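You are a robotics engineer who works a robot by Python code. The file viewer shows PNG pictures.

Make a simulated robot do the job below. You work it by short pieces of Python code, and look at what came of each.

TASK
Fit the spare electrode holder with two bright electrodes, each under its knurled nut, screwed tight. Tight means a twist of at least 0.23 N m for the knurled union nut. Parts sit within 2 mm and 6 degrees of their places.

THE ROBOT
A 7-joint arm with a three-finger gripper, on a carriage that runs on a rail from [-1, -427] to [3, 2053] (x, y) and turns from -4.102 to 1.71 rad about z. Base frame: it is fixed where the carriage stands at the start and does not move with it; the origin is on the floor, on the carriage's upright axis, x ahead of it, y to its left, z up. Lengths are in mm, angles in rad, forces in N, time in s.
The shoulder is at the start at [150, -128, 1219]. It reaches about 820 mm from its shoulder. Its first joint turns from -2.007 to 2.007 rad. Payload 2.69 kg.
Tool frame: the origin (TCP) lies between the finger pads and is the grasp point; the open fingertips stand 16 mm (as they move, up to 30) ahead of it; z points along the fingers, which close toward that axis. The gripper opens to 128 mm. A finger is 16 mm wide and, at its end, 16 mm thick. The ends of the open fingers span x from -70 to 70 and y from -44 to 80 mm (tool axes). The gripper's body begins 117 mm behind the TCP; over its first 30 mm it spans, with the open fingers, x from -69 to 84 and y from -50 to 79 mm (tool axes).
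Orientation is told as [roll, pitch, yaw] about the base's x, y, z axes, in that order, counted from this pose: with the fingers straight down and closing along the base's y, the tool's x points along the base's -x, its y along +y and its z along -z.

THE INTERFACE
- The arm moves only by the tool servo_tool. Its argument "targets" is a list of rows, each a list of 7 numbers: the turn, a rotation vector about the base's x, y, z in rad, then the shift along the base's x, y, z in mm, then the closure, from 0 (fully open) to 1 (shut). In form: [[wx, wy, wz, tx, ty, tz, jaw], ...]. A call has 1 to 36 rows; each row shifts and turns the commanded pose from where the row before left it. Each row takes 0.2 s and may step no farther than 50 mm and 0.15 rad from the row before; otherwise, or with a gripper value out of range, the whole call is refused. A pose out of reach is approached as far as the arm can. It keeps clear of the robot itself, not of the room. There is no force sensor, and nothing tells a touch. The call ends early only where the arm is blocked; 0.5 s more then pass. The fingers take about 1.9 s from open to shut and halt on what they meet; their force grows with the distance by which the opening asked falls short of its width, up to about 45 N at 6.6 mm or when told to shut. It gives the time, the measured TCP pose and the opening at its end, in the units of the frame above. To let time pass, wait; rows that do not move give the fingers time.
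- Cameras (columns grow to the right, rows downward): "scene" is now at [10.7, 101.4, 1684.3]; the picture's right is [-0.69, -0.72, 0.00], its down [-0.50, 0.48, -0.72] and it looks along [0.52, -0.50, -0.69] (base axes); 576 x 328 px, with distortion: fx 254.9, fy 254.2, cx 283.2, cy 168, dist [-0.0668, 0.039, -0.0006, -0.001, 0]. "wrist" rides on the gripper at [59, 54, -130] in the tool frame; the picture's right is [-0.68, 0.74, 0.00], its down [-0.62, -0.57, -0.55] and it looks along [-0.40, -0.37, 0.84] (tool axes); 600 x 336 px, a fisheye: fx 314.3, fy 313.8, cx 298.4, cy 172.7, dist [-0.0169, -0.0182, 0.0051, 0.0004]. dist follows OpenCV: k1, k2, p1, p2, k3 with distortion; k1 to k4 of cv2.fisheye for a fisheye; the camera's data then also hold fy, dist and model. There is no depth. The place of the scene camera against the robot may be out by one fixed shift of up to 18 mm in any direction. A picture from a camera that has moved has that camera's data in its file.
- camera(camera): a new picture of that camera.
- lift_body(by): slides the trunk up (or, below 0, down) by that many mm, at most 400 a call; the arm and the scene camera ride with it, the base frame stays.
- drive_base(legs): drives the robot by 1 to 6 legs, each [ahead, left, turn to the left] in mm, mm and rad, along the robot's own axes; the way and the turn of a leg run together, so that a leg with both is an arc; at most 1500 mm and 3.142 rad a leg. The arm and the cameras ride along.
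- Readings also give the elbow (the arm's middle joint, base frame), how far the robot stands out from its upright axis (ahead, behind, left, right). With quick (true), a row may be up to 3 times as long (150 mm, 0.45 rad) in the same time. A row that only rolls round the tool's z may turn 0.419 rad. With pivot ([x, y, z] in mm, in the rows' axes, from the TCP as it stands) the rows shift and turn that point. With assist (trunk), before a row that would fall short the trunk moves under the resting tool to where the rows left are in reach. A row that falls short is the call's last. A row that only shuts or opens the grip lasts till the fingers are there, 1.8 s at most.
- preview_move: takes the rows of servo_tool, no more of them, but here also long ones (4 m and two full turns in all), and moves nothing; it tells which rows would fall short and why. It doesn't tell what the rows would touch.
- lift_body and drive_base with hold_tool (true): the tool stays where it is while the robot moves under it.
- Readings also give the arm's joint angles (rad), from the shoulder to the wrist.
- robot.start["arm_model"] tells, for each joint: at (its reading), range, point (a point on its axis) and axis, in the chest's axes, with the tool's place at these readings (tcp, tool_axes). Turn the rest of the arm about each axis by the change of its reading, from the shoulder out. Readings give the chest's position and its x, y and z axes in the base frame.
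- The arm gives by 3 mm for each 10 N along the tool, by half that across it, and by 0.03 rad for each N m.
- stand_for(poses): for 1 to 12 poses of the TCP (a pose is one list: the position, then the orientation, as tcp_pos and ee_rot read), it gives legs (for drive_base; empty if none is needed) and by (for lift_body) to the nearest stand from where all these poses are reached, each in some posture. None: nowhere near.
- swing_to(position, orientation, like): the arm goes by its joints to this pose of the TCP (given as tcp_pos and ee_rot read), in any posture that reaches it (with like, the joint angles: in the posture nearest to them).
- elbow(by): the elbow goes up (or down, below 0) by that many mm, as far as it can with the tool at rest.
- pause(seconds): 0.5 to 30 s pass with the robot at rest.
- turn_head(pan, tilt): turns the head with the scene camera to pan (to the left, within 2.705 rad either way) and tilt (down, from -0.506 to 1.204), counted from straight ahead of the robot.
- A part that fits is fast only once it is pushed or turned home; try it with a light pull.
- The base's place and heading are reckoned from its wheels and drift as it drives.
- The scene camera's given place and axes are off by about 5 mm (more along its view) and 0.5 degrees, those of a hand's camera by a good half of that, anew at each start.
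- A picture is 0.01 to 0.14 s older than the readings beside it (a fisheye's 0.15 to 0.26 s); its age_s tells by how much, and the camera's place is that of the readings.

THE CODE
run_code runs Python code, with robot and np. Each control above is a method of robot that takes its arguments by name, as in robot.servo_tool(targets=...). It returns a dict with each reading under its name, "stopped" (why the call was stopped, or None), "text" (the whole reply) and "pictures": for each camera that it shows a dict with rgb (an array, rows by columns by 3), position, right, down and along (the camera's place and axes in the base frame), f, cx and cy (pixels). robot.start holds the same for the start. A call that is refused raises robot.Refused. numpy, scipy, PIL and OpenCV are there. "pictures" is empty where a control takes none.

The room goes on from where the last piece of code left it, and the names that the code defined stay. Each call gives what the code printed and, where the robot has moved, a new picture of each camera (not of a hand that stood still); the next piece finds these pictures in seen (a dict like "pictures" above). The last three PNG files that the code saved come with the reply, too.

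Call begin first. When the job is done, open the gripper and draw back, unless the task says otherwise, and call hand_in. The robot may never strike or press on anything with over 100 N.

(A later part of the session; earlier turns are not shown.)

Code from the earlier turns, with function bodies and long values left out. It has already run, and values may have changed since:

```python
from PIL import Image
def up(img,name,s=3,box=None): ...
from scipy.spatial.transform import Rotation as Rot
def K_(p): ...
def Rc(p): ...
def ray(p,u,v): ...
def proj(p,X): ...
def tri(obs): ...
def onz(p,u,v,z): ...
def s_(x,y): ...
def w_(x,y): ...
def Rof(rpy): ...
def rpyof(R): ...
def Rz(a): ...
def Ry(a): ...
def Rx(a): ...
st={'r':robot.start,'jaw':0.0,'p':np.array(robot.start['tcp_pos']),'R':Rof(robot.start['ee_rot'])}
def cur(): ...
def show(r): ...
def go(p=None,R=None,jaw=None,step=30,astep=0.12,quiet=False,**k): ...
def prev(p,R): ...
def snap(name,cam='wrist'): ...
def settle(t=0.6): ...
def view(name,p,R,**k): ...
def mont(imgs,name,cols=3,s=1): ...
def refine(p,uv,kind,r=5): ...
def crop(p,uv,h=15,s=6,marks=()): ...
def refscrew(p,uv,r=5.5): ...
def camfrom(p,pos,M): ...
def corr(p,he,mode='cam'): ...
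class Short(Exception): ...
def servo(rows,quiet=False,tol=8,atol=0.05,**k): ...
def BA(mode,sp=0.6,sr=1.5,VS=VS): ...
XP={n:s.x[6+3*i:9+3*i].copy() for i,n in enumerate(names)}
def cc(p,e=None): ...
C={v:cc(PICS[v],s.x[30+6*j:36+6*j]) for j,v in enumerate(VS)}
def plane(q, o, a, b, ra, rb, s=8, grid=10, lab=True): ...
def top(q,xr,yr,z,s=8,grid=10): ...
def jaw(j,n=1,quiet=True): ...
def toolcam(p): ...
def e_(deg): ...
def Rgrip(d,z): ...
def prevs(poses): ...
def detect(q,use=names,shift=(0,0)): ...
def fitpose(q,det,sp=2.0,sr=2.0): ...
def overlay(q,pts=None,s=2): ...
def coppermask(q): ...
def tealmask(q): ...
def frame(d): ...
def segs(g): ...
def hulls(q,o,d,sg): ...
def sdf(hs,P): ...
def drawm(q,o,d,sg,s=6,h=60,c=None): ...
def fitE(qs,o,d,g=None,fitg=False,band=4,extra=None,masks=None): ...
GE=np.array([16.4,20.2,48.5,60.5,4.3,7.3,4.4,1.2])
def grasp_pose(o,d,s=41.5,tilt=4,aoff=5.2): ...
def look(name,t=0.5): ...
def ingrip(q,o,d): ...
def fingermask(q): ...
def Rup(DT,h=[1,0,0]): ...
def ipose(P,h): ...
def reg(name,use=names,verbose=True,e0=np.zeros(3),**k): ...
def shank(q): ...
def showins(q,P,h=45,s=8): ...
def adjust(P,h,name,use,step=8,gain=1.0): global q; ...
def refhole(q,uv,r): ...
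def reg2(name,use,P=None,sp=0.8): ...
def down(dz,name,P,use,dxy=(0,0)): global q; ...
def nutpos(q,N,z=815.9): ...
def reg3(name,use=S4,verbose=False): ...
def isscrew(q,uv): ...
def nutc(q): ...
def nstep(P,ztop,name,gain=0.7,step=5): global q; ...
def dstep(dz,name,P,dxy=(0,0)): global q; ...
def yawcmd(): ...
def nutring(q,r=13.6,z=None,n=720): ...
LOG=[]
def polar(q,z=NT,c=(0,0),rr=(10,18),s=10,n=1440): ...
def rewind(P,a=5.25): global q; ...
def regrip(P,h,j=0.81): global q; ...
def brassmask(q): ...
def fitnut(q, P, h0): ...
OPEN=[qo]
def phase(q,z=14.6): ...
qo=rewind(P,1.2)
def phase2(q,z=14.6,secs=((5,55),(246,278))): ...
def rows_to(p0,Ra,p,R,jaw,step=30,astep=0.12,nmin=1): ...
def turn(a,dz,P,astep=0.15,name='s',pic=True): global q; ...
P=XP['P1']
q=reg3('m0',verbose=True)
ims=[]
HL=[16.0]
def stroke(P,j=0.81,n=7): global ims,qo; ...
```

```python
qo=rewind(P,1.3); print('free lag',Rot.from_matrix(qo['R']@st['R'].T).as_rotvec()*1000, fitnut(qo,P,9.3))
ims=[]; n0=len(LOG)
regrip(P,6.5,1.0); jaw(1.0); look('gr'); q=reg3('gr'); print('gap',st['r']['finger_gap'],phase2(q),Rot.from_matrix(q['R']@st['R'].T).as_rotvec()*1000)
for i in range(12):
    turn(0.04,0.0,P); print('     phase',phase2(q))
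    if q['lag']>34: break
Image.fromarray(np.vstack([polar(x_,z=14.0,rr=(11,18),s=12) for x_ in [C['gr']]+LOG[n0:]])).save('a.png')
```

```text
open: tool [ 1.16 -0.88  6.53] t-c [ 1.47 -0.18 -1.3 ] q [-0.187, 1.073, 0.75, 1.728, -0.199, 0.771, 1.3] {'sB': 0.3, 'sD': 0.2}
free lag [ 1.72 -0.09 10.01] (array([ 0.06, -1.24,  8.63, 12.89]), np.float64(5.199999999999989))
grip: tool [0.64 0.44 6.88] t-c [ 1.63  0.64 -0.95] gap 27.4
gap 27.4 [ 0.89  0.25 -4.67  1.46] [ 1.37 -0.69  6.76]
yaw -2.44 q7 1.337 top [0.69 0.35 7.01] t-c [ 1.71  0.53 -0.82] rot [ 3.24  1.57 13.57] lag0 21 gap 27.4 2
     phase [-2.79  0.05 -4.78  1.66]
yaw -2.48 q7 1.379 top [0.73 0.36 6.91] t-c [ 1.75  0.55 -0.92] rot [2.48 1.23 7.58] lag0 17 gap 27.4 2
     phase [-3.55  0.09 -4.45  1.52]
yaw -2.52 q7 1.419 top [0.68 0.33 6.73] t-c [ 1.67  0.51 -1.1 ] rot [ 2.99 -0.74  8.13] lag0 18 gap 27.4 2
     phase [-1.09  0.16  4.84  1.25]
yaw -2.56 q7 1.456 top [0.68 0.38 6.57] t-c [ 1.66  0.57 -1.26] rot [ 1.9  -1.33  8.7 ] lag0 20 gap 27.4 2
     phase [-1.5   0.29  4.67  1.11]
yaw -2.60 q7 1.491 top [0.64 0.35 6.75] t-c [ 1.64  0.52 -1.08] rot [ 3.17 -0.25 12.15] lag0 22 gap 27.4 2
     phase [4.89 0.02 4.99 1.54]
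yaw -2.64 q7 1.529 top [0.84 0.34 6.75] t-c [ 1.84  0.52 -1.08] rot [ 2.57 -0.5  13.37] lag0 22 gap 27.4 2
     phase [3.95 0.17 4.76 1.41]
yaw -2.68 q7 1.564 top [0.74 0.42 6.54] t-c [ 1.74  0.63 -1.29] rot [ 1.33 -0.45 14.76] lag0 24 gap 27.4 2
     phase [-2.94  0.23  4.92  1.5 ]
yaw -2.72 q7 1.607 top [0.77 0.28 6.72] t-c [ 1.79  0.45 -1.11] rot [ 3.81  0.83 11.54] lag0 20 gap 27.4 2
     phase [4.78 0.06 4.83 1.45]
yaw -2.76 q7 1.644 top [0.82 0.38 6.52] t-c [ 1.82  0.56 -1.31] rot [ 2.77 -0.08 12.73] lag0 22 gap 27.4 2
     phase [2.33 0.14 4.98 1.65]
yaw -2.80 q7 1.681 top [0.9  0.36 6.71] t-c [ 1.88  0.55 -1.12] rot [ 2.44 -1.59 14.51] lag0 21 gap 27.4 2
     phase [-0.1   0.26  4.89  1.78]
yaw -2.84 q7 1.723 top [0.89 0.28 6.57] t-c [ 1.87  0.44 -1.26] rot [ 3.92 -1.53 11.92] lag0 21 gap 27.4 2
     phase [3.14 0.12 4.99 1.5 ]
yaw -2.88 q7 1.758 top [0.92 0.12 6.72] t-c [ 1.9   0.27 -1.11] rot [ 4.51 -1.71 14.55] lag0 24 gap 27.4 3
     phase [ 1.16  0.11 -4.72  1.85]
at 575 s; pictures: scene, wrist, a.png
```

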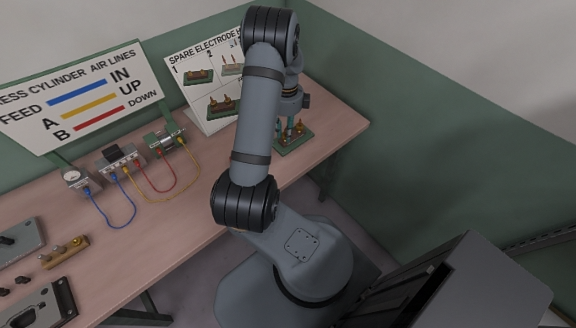

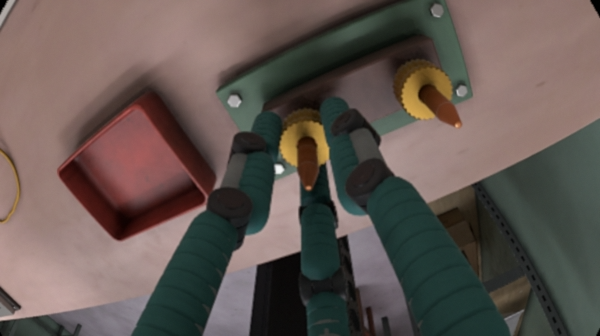

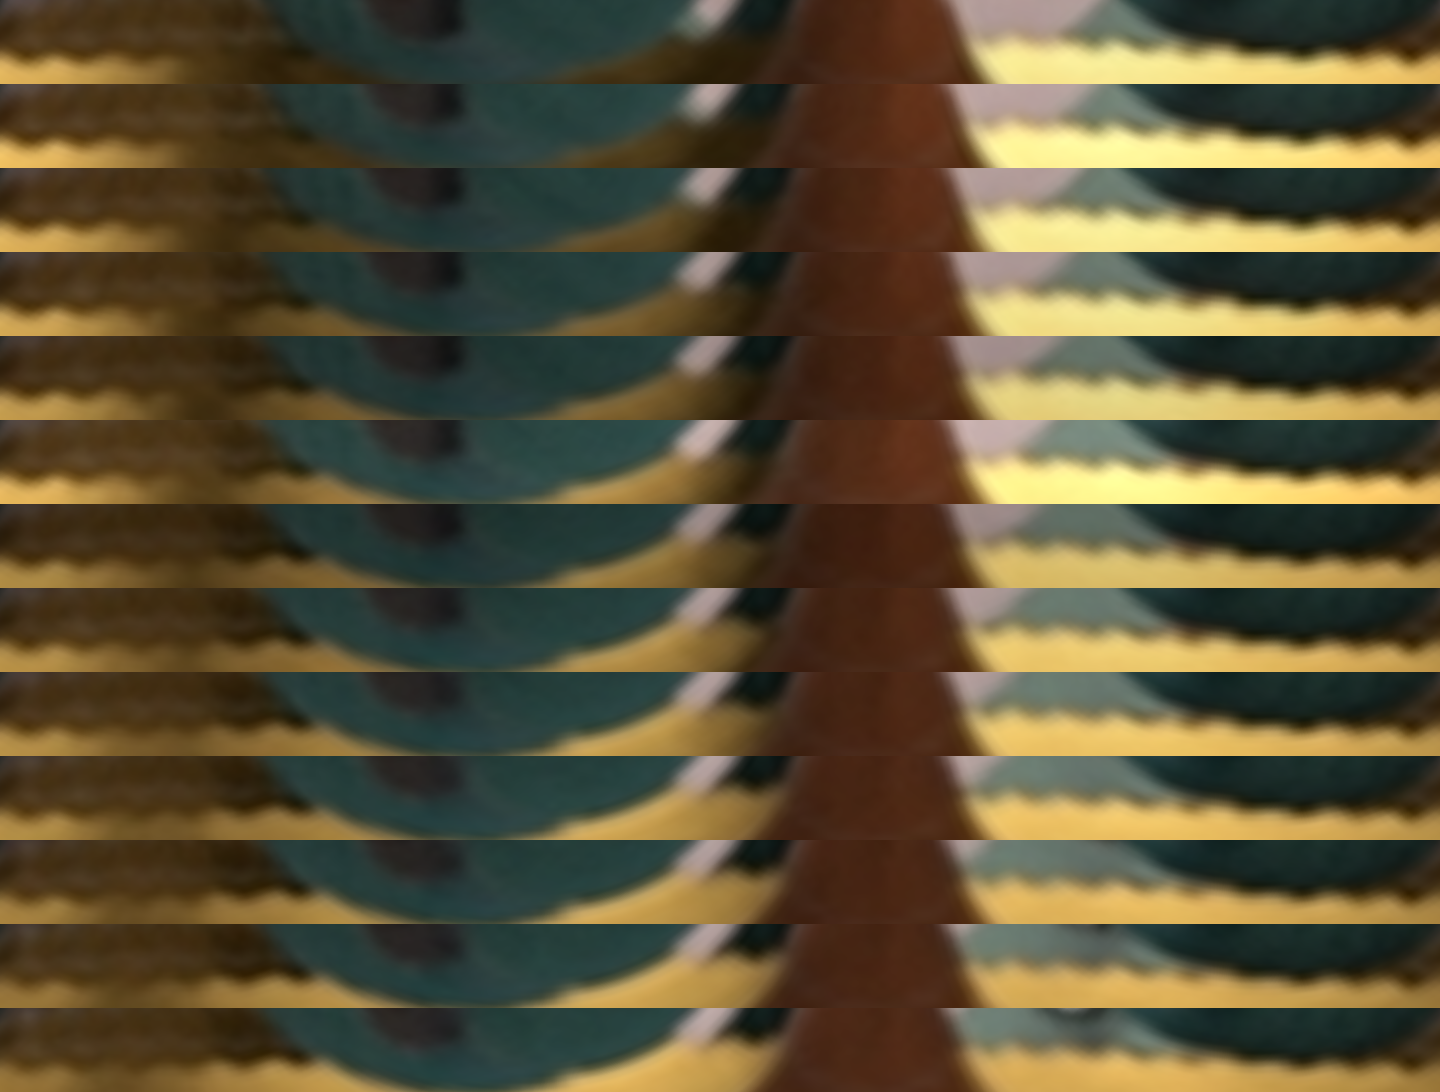

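```python
n0=len(LOG)
for i in range(16):
    turn(0.05,0.0,P); print('     phase',phase2(q))
    if q['lag']>36: break
Image.fromarray(np.vstack([polar(x_,z=14.0,rr=(11,18),s=10) for x_ in LOG[n0-1:]])).save('a.png')
```

```text
yaw -2.93 q7 1.805 top [0.98 0.01 6.95] t-c [ 1.94  0.17 -0.88] rot [ 3.62 -3.39 16.55] lag0 30 gap 27.4 2
     phase [ 0.39  0.17 -4.97  1.57]
yaw -2.98 q7 1.840 top [ 1.06 -0.03  6.93] t-c [ 2.01  0.14 -0.9 ] rot [ 3.2  -3.66 17.74] lag0 29 gap 27.4 2
     phase [-0.57  0.12 -4.98  1.21]
yaw -3.03 q7 1.892 top [0.94 0.05 6.97] t-c [ 1.87  0.24 -0.86] rot [ 2.12 -4.25 12.16] lag0 24 gap 27.4 3
     phase [1.81 0.05 4.64 1.11]
yaw -3.08 q7 1.936 top [1.07 0.   6.81] t-c [ 2.01  0.2  -1.02] rot [ 1.52 -4.24 18.87] lag0 28 gap 27.4 2
     phase [-0.57  0.2  -4.92  0.97]
yaw -3.13 q7 1.990 top [ 1.15 -0.02  6.79] t-c [ 2.08  0.18 -1.04] rot [ 0.95 -4.86 14.53] lag0 27 gap 27.4 2
     phase [-1.29  0.37  4.95  0.88]
yaw 3.10 q7 2.033 top [ 1.29 -0.14  6.81] t-c [ 2.25  0.04 -1.02] rot [ 2.43 -2.98 18.27] lag0 31 gap 27.4 2
     phase [-0.52  0.39  3.51  1.12]
yaw 3.05 q7 2.080 top [ 1.29 -0.28  6.64] t-c [ 2.21 -0.1  -1.19] rot [ 2.41 -5.39 19.28] lag0 31 gap 27.4 2
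     phase [-1.43  0.38  2.92  1.03]
yaw 3.00 q7 2.136 top [ 1.47 -0.43  6.77] t-c [ 2.42 -0.27 -1.06] rot [ 4.13 -3.37 13.3 ] lag0 24 gap 27.4 2
     phase [-3.83  0.38  1.53  1.13]
yaw 2.95 q7 2.182 top [ 0.95 -0.5   6.96] t-c [ 1.89 -0.32 -0.87] rot [ 2.27 -4.42 20.83] lag0 35 gap 27.4 2
     phase [3.4  0.19 0.74 1.23]
yaw 2.90 q7 2.236 top [ 0.19 -0.34  6.3 ] t-c [ 1.15 -0.14 -1.53] rot [ 1.03 -3.06 18.45] lag0 31 gap 27.4 2
     phase [ 4.54  0.3  -0.51  1.19]
yaw 2.85 q7 2.283 top [ 1.33 -0.85  6.82] t-c [ 2.3  -0.61 -1.01] rot [-1.13 -2.4  19.38] lag0 28 gap 27.4 1
     phase [-4.88  0.26 -0.47  1.44]
yaw 2.80 q7 2.337 top [ 0.8  -0.39  7.26] t-c [ 1.8  -0.11 -0.57] rot [-3.71 -0.35 19.65] lag0 32 gap 27.4 0
     phase [ 3.58  0.11 -1.62  1.5 ]
yaw 2.75 q7 2.379 top [-0.04 -0.03  7.37] t-c [ 0.91  0.27 -0.46] rot [-4.81 -3.51 28.38] lag0 34 gap 27.1 0
     phase [ 1.88  0.13 -2.4   1.55]
yaw 2.70 q7 2.436 top [-0.    0.13  7.84] t-c [0.98 0.43 0.01] rot [-4.76 -1.46 17.72] lag0 28 gap 27.1 0
     phase [ 2.05  0.05 -3.66  1.04]
yaw 2.65 q7 2.484 top [-0.12 -0.66  7.68] t-c [ 0.94 -0.42 -0.15] rot [-1.29  3.35 19.39] lag0 24 gap 26.4 0
     phase [-3.51  0.11  4.57  1.53]
yaw 2.60 q7 2.527 top [ 0.05 -0.47  6.84] t-c [ 1.06 -0.22 -0.99] rot [-1.8   0.19 22.93] lag0 25 gap 27.3 0
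     phase [-0.03  0.27  3.23  1.09]
at 590 s; pictures: scene, wrist, a.png
```

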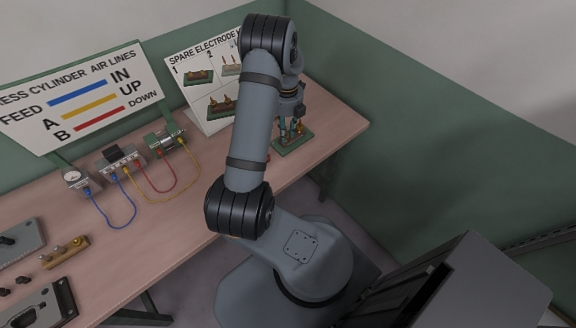

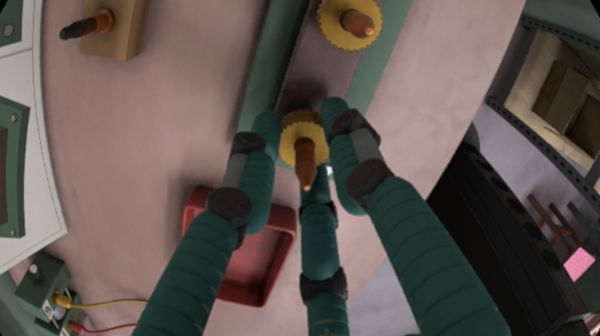

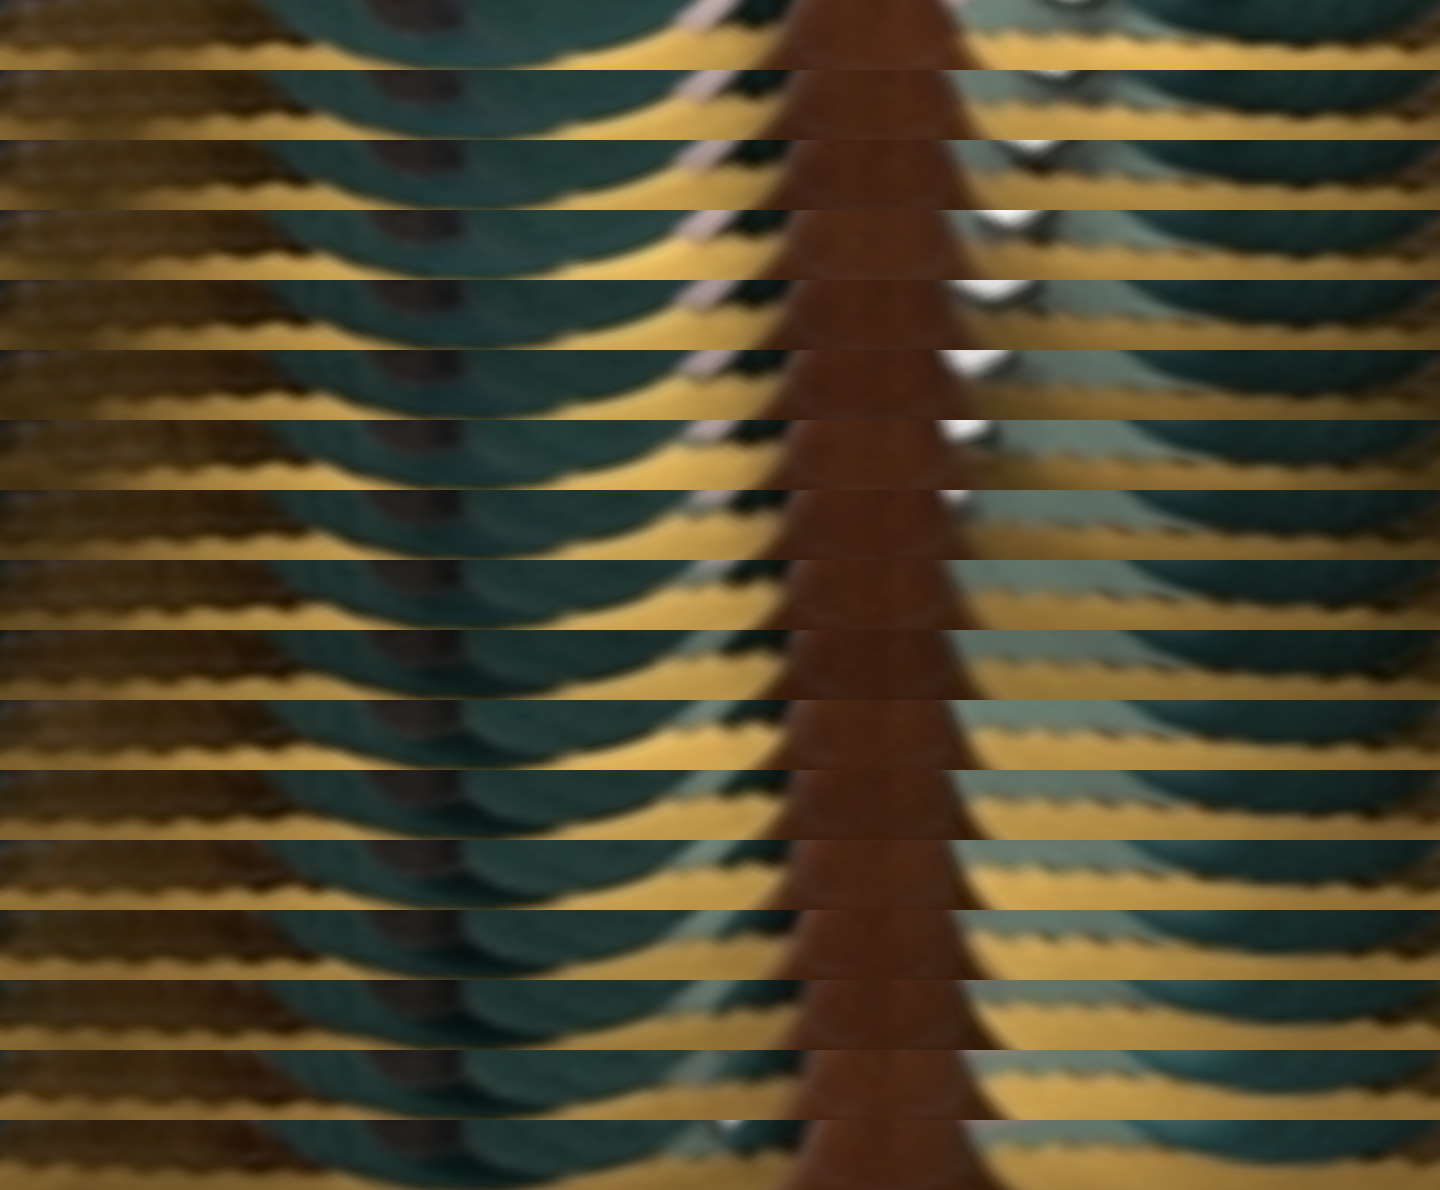

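```python
def lagnow():
    return ((st['r']['ee_rot'][2]-yawcmd()+np.pi)%(2*np.pi)-np.pi)*1000
for t in [0.5,1,2]:
    look('h',t); q=reg3('h'); print('held lag',lagnow(),Rot.from_matrix(q['R']@st['R'].T).as_rotvec()*1000,phase2(q))
jaw(0.68); look('o'); q=reg3('o'); print('released lag',lagnow(),Rot.from_matrix(q['R']@st['R'].T).as_rotvec()*1000)
for i in range(3): turn(0.05,0,P)
```

```text
held lag 22.814692820417815 [-1.9   0.16 22.78] [-2.8   0.07  3.31  1.4 ]
held lag 19.814692820418145 [-1.45 -0.09 20.74] [-1.07  0.13  3.35  1.35]
held lag 19.814692820418145 [-1.19 -0.05 20.24] [-1.16  0.25  3.28  1.28]
released lag 8.814692820418024 [-1.14  1.03  8.43]
yaw 2.55 q7 2.588 top [-1.54  1.08  8.06] t-c [-0.53  1.3   0.23] rot [ 0.25  0.36 10.45] lag0 11 gap 40.9 0
yaw 2.50 q7 2.639 top [-0.73  1.16  8.21] t-c [0.28 1.38 0.38] rot [-0.28 -0.01  7.85] lag0 7 gap 41.7 0
yaw 2.45 q7 2.686 top [-0.33  0.03  7.75] t-c [ 0.67  0.26 -0.08] rot [-0.87 -0.04  9.11] lag0 9 gap 41.2 1
at 599 s; pictures: scene, wrist
```

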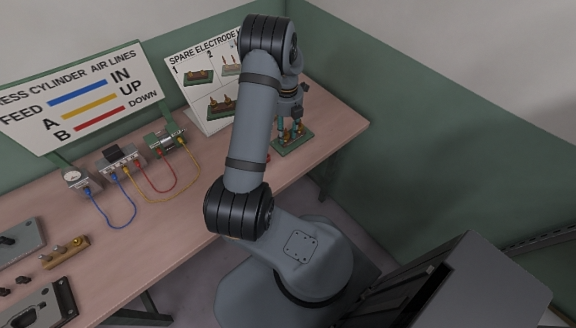

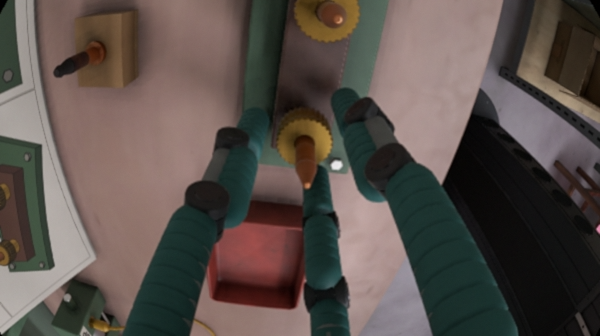

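```python
qo=rewind(P,1.5); print('free lag',lagnow())
ims=[]; n0=len(LOG)
regrip(P,6.0,1.0); jaw(1.0); look('gr'); q=reg3('gr'); print('gap',st['r']['finger_gap'],phase2(q),lagnow())
for i in range(12):
    turn(0.05,0.0,P); print('     phase',phase2(q))
    if q['lag']>42: break
look('h',2); print('held',lagnow())
jaw(0.68); look('o'); print('released',lagnow())
Image.fromarray(np.vstack([polar(x_,z=14.0,rr=(11,18),s=10) for x_ in [C['gr']]+LOG[n0:]])).save('a.png')
```

```text
open: tool [-0.38  0.07  7.22] t-c [ 0.65  0.29 -0.61] q [-0.206, 1.098, 0.756, 1.721, -0.202, 0.777, 1.229] {'sB': 0.4, 'sD': 0.3}
free lag 8.999999999989683
grip: tool [-0.06 -0.34  6.16] t-c [ 0.75 -0.14 -0.47] gap 27.6
gap 27.6 [1.04 0.46 1.88 1.33] 6.999999999989903
yaw -2.38 q7 1.267 top [-0.01 -0.1   6.32] t-c [ 0.82  0.12 -0.31] rot [-0.31  1.9  20.1 ] lag0 26 gap 27.6 2
     phase [-0.52  0.33 -0.44  1.59]
yaw -2.43 q7 1.312 top [0.1  0.11 6.2 ] t-c [ 0.91  0.34 -0.43] rot [-0.15  0.12 22.55] lag0 33 gap 27.6 2
     phase [-2.63  0.3  -1.67  1.08]
yaw -2.48 q7 1.358 top [0.39 0.37 6.21] t-c [ 1.17  0.6  -0.42] rot [-0.11 -1.5  23.79] lag0 37 gap 27.6 2
     phase [3.65 0.07 4.85 1.56]
yaw -2.53 q7 1.403 top [0.67 0.49 6.16] t-c [ 1.45  0.7  -0.47] rot [ 0.56 -1.6  27.83] lag0 40 gap 27.6 2
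     phase [0.06 0.12 1.65 1.47]
yaw -2.58 q7 1.457 top [0.85 0.37 6.19] t-c [ 1.62  0.53 -0.44] rot [ 3.95 -2.32 18.83] lag0 20 gap 27.6 2
     phase [-3.06  0.03 -1.96  1.22]
yaw -2.63 q7 1.501 top [1.09 0.25 6.13] t-c [ 1.85  0.41 -0.5 ] rot [ 4.   -2.61 19.45] lag0 23 gap 27.6 2
     phase [ 1.27  0.27 -4.48  1.93]
yaw -2.68 q7 1.545 top [1.19 0.04 6.05] t-c [ 1.96  0.23 -0.58] rot [ 2.23 -2.37 26.45] lag0 34 gap 27.6 2
     phase [-1.24  0.14  4.08  1.48]
yaw -2.73 q7 1.609 top [ 0.97 -0.39  5.69] t-c [ 1.76 -0.18 -0.94] rot [ 1.16 -1.05 17.9 ] lag0 27 gap 27.1 2
     phase [3.07 0.04 2.78 1.54]
yaw -2.78 q7 1.656 top [ 0.85 -0.82  5.88] t-c [ 1.63 -0.57 -0.75] rot [-1.74 -1.97 22.3 ] lag0 30 gap 27.1 2
     phase [3.26 0.32 1.2  1.25]
yaw -2.83 q7 1.702 top [ 0.84 -1.08  5.92] t-c [ 1.66 -0.89 -0.71] rot [ 2.22  0.46 21.82] lag0 34 gap 26.1 3
     phase [-2.89  0.2  -0.43  0.88]
yaw -2.88 q7 1.752 top [ 0.7  -1.16  5.98] t-c [ 1.51 -0.93 -0.65] rot [-0.6   0.56 21.79] lag0 28 gap 27.0 3
     phase [ 3.83  0.06 -3.11  1.13]
yaw -2.93 q7 1.799 top [ 0.44 -1.11  6.06] t-c [ 1.24 -0.85 -0.57] rot [-2.3  -0.28 25.55] lag0 35 gap 27.0 2
     phase [ 3.78  0.23 -4.7   1.69]
held 23.99999999999647
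released 5.999999999996675
at 620 s; pictures: scene, wrist, a.png
```

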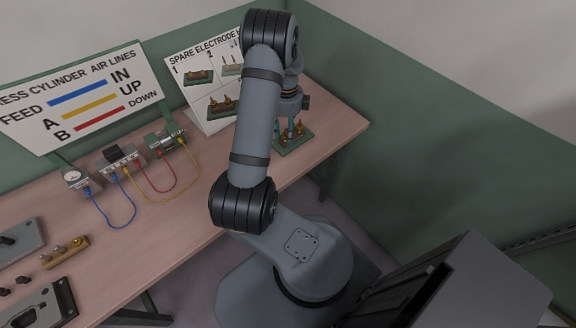

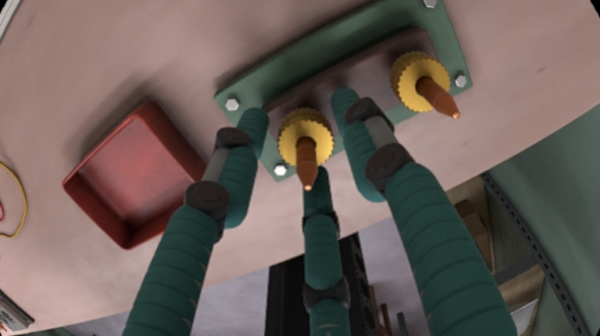

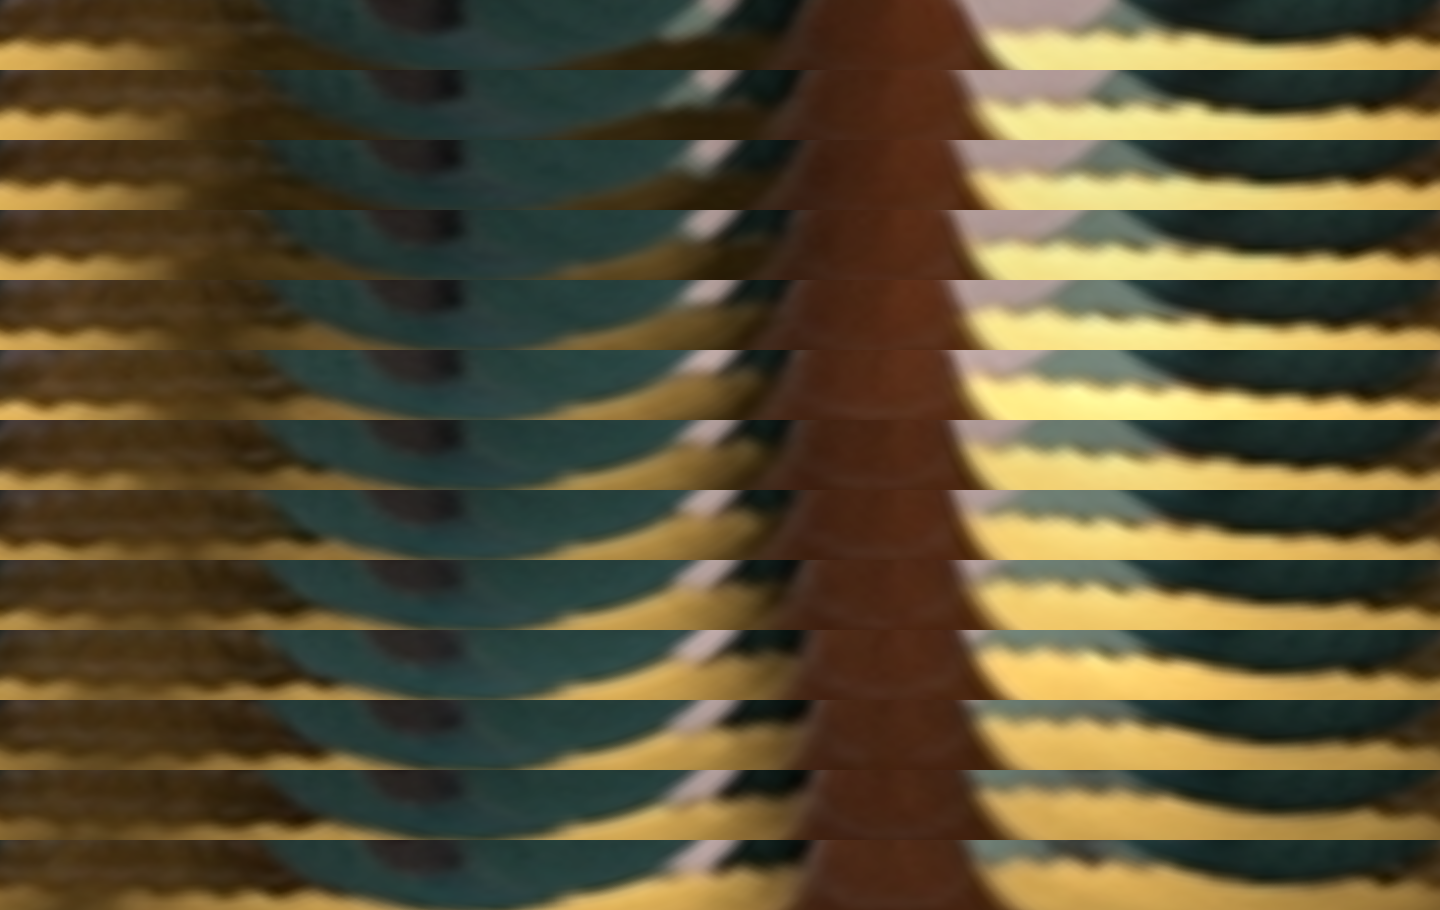

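```python
go(st['p']+[0,0,100],step=15)
go([420,-505,990],Rof([0,0,-1.0]),jaw=0.0,step=25)
go([400,-505,990],Rof([0,0,0.743]),step=25)
go([405,-507,930],Ry(-0.6)@Rof([0,0,0.743]),step=20,astep=0.08)
look('z0'); q=reg3('z0',verbose=True)
a=plane(q,[461.5,0,0],[0,-1,0],[0,0,1],(440,575),(815,910),10)
Image.fromarray(a).save('a.png')
ims=[]
for Pn in ['P1','P2']:
    P_=XP[Pn]; sg=segs(GE)[2:]+[((16.4+8.5-16,14.4),(16.4+8.5,14.4))]
    ims.append(drawm(q,P_-[0,0,16.4],[0,0,1],sg,7,55))
mont(ims,'b.png',2)
go([430,-450,1020],Rof([0,0,0.743]),step=25,astep=0.08)
look('z1'); q=reg3('z1',verbose=True)
mont([top(C['v1'],(330,700),(-620,-240),815,2.3,20),top(q,(330,700),(-620,-240),815,2.3,20)],'c.png',2)
```

```text
t 621.4 tcp [460.9, -474.1, 972.6] rot [0.002, 0.0, -2.924] gap 41.2 q [-0.187, 1.072, 0.546, 1.632, -0.307, 1.124, 1.735] stop None
t 625.3 tcp [421.3, -503.5, 989.9] rot [-0.003, 0.001, -0.993] gap 127.4 q [0.072, 0.888, 0.414, 1.778, -0.305, 1.11, -0.267] stop None
t 628.7 tcp [401.8, -504.9, 989.5] rot [-0.004, 0.001, 0.751] gap 127.4 q [0.311, 0.62, 0.3, 1.969, -0.274, 1.018, -1.951] stop None
t 631.3 tcp [403.8, -507.0, 929.1] rot [-0.437, -0.432, 0.844] gap 127.4 q [-0.668, 2.087, 0.761, 1.613, 0.564, 1.009, -3.026] stop None
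z0 [-0.03  0.62  0.62 -0.04  0.04  0.1 ] {'sA': 0.2, 'sC': 0.1}
t 633.9 tcp [428.6, -450.4, 1019.7] rot [-0.006, 0.0, 0.748] gap 127.4 q [-0.503, 1.456, 0.503, 1.45, -0.396, 1.396, -2.101] stop None
z1 [ 0.33  0.22  0.25 -0.07 -0.01  0.02] {'sA': 0.0, 'sC': 0.0}
at 634 s; pictures: scene, wrist, a.png, b.png, c.png
```

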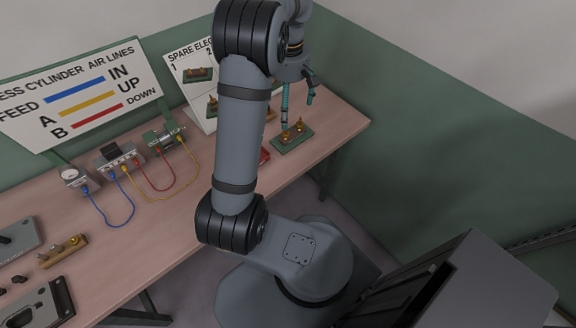

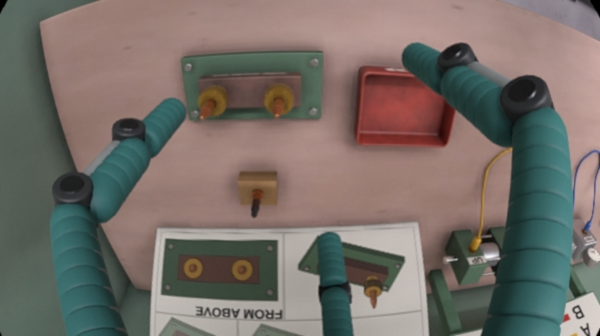

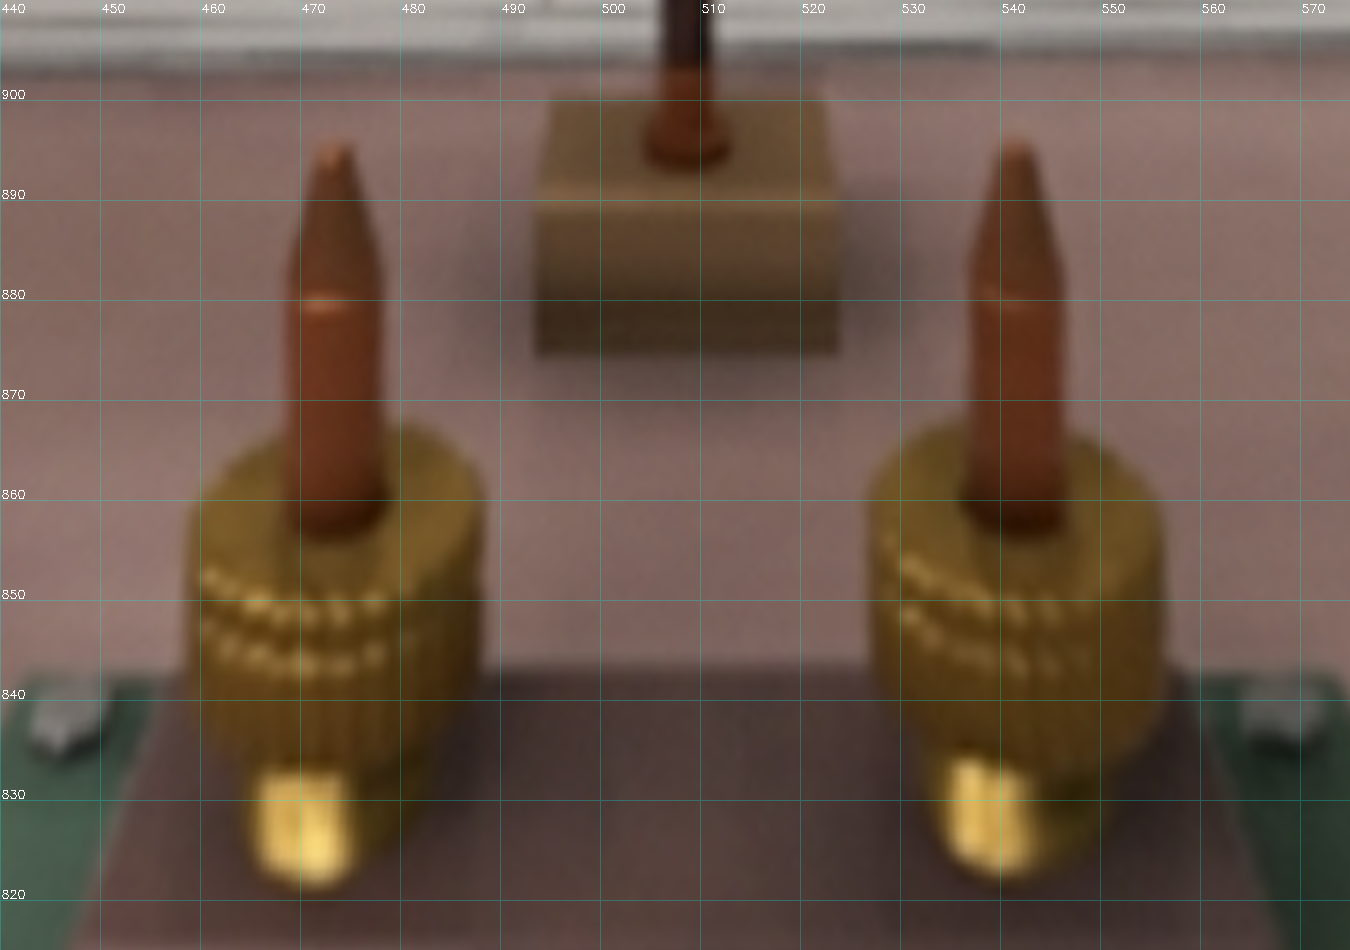

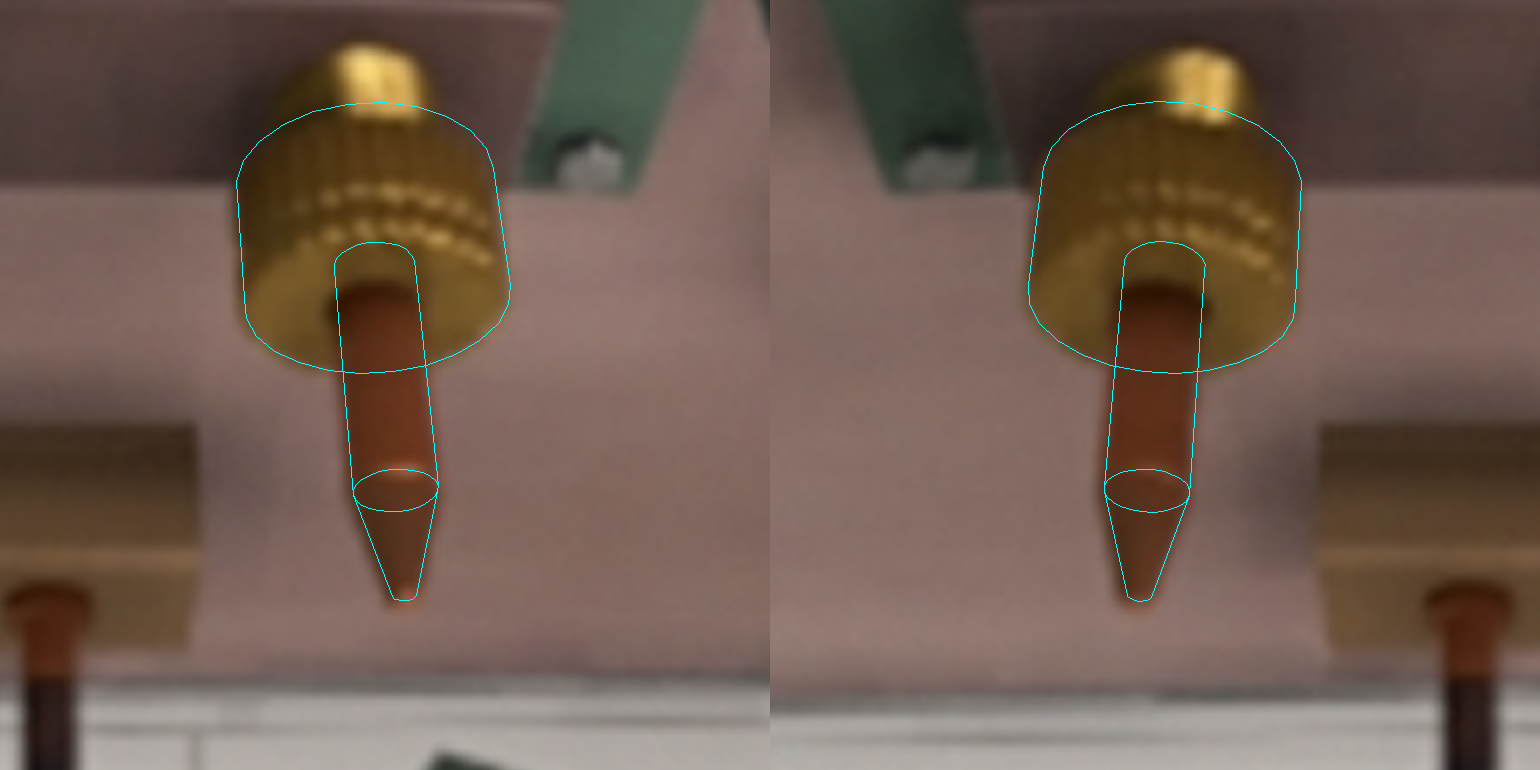

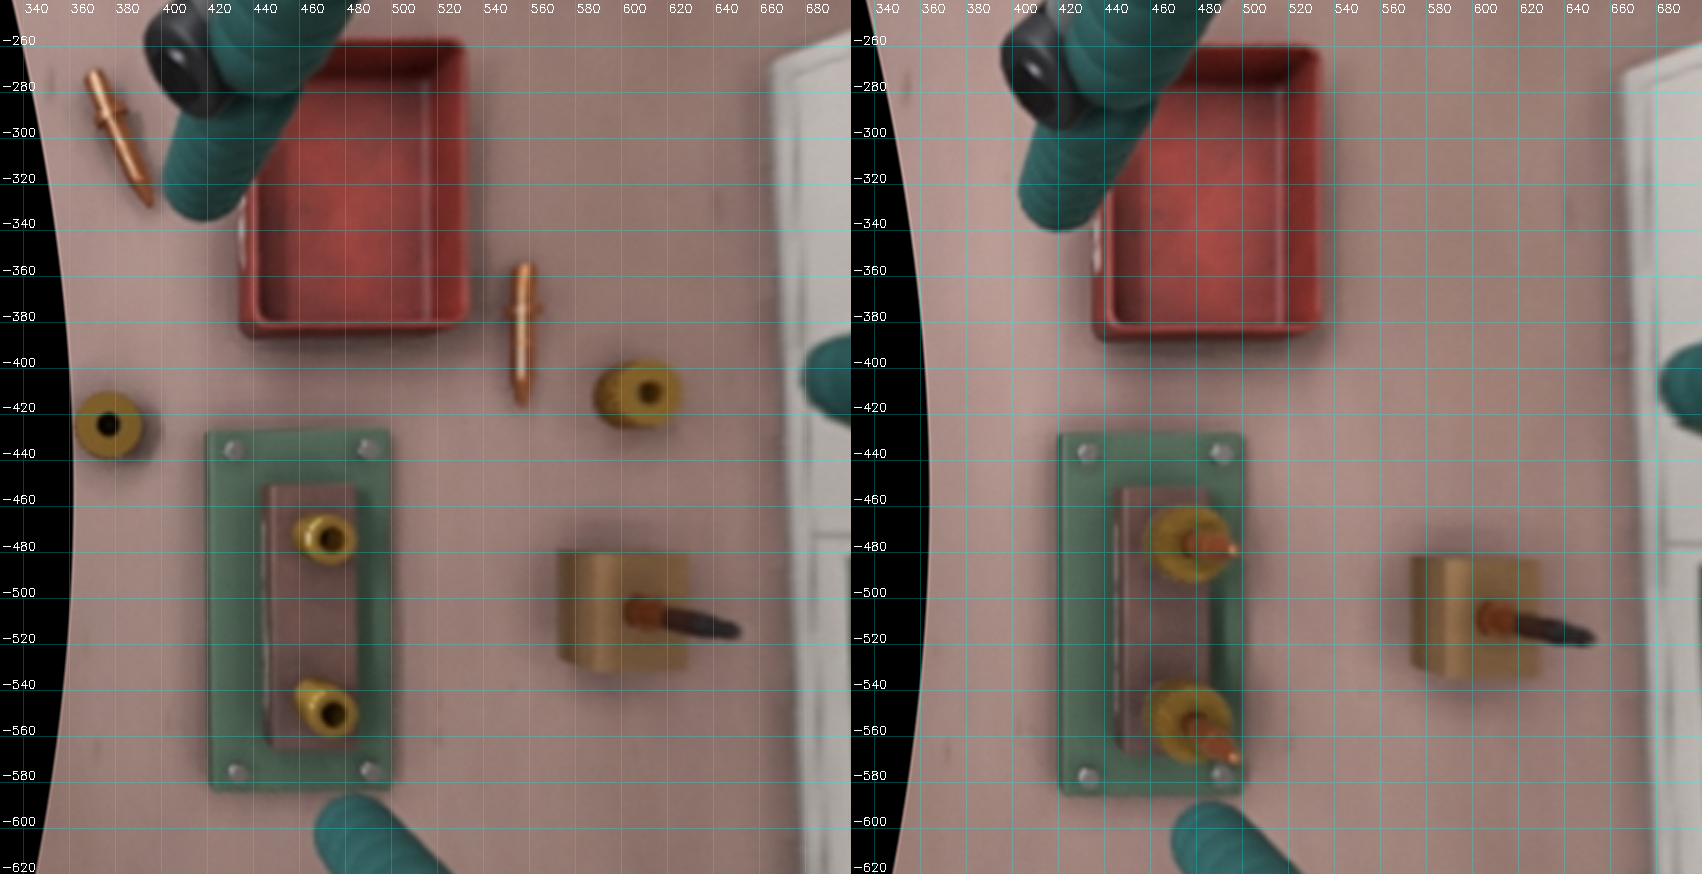

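```python
go([370,-470,1080],Rof([0,0,0.743]),jaw=0.0,step=25); settle(1.0); show(st['r'])
```

```text
t 635.6 tcp [370.6, -469.1, 1079.4] rot [-0.003, -0.004, 0.75] gap 127.4 q [-0.405, 1.517, 0.37, 1.459, -0.456, 1.562, -2.325] stop None
t 636.6 tcp [370.8, -469.0, 1079.2] rot [-0.001, -0.002, 0.75] gap 127.4 q [-0.405, 1.513, 0.372, 1.457, -0.459, 1.564, -2.321] stop None
at 637 s; pictures: scene, wrist
```

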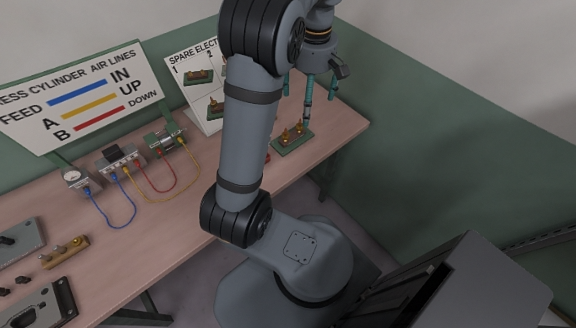

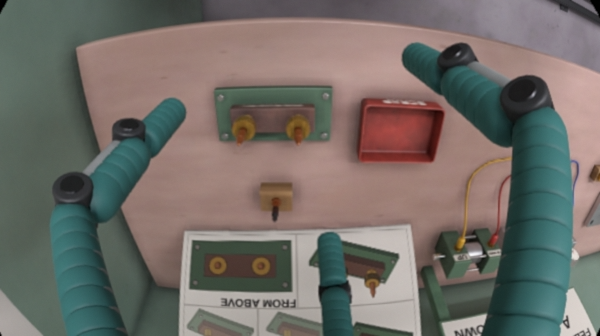

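Request:
hand_in()

```text
Handed in.
```

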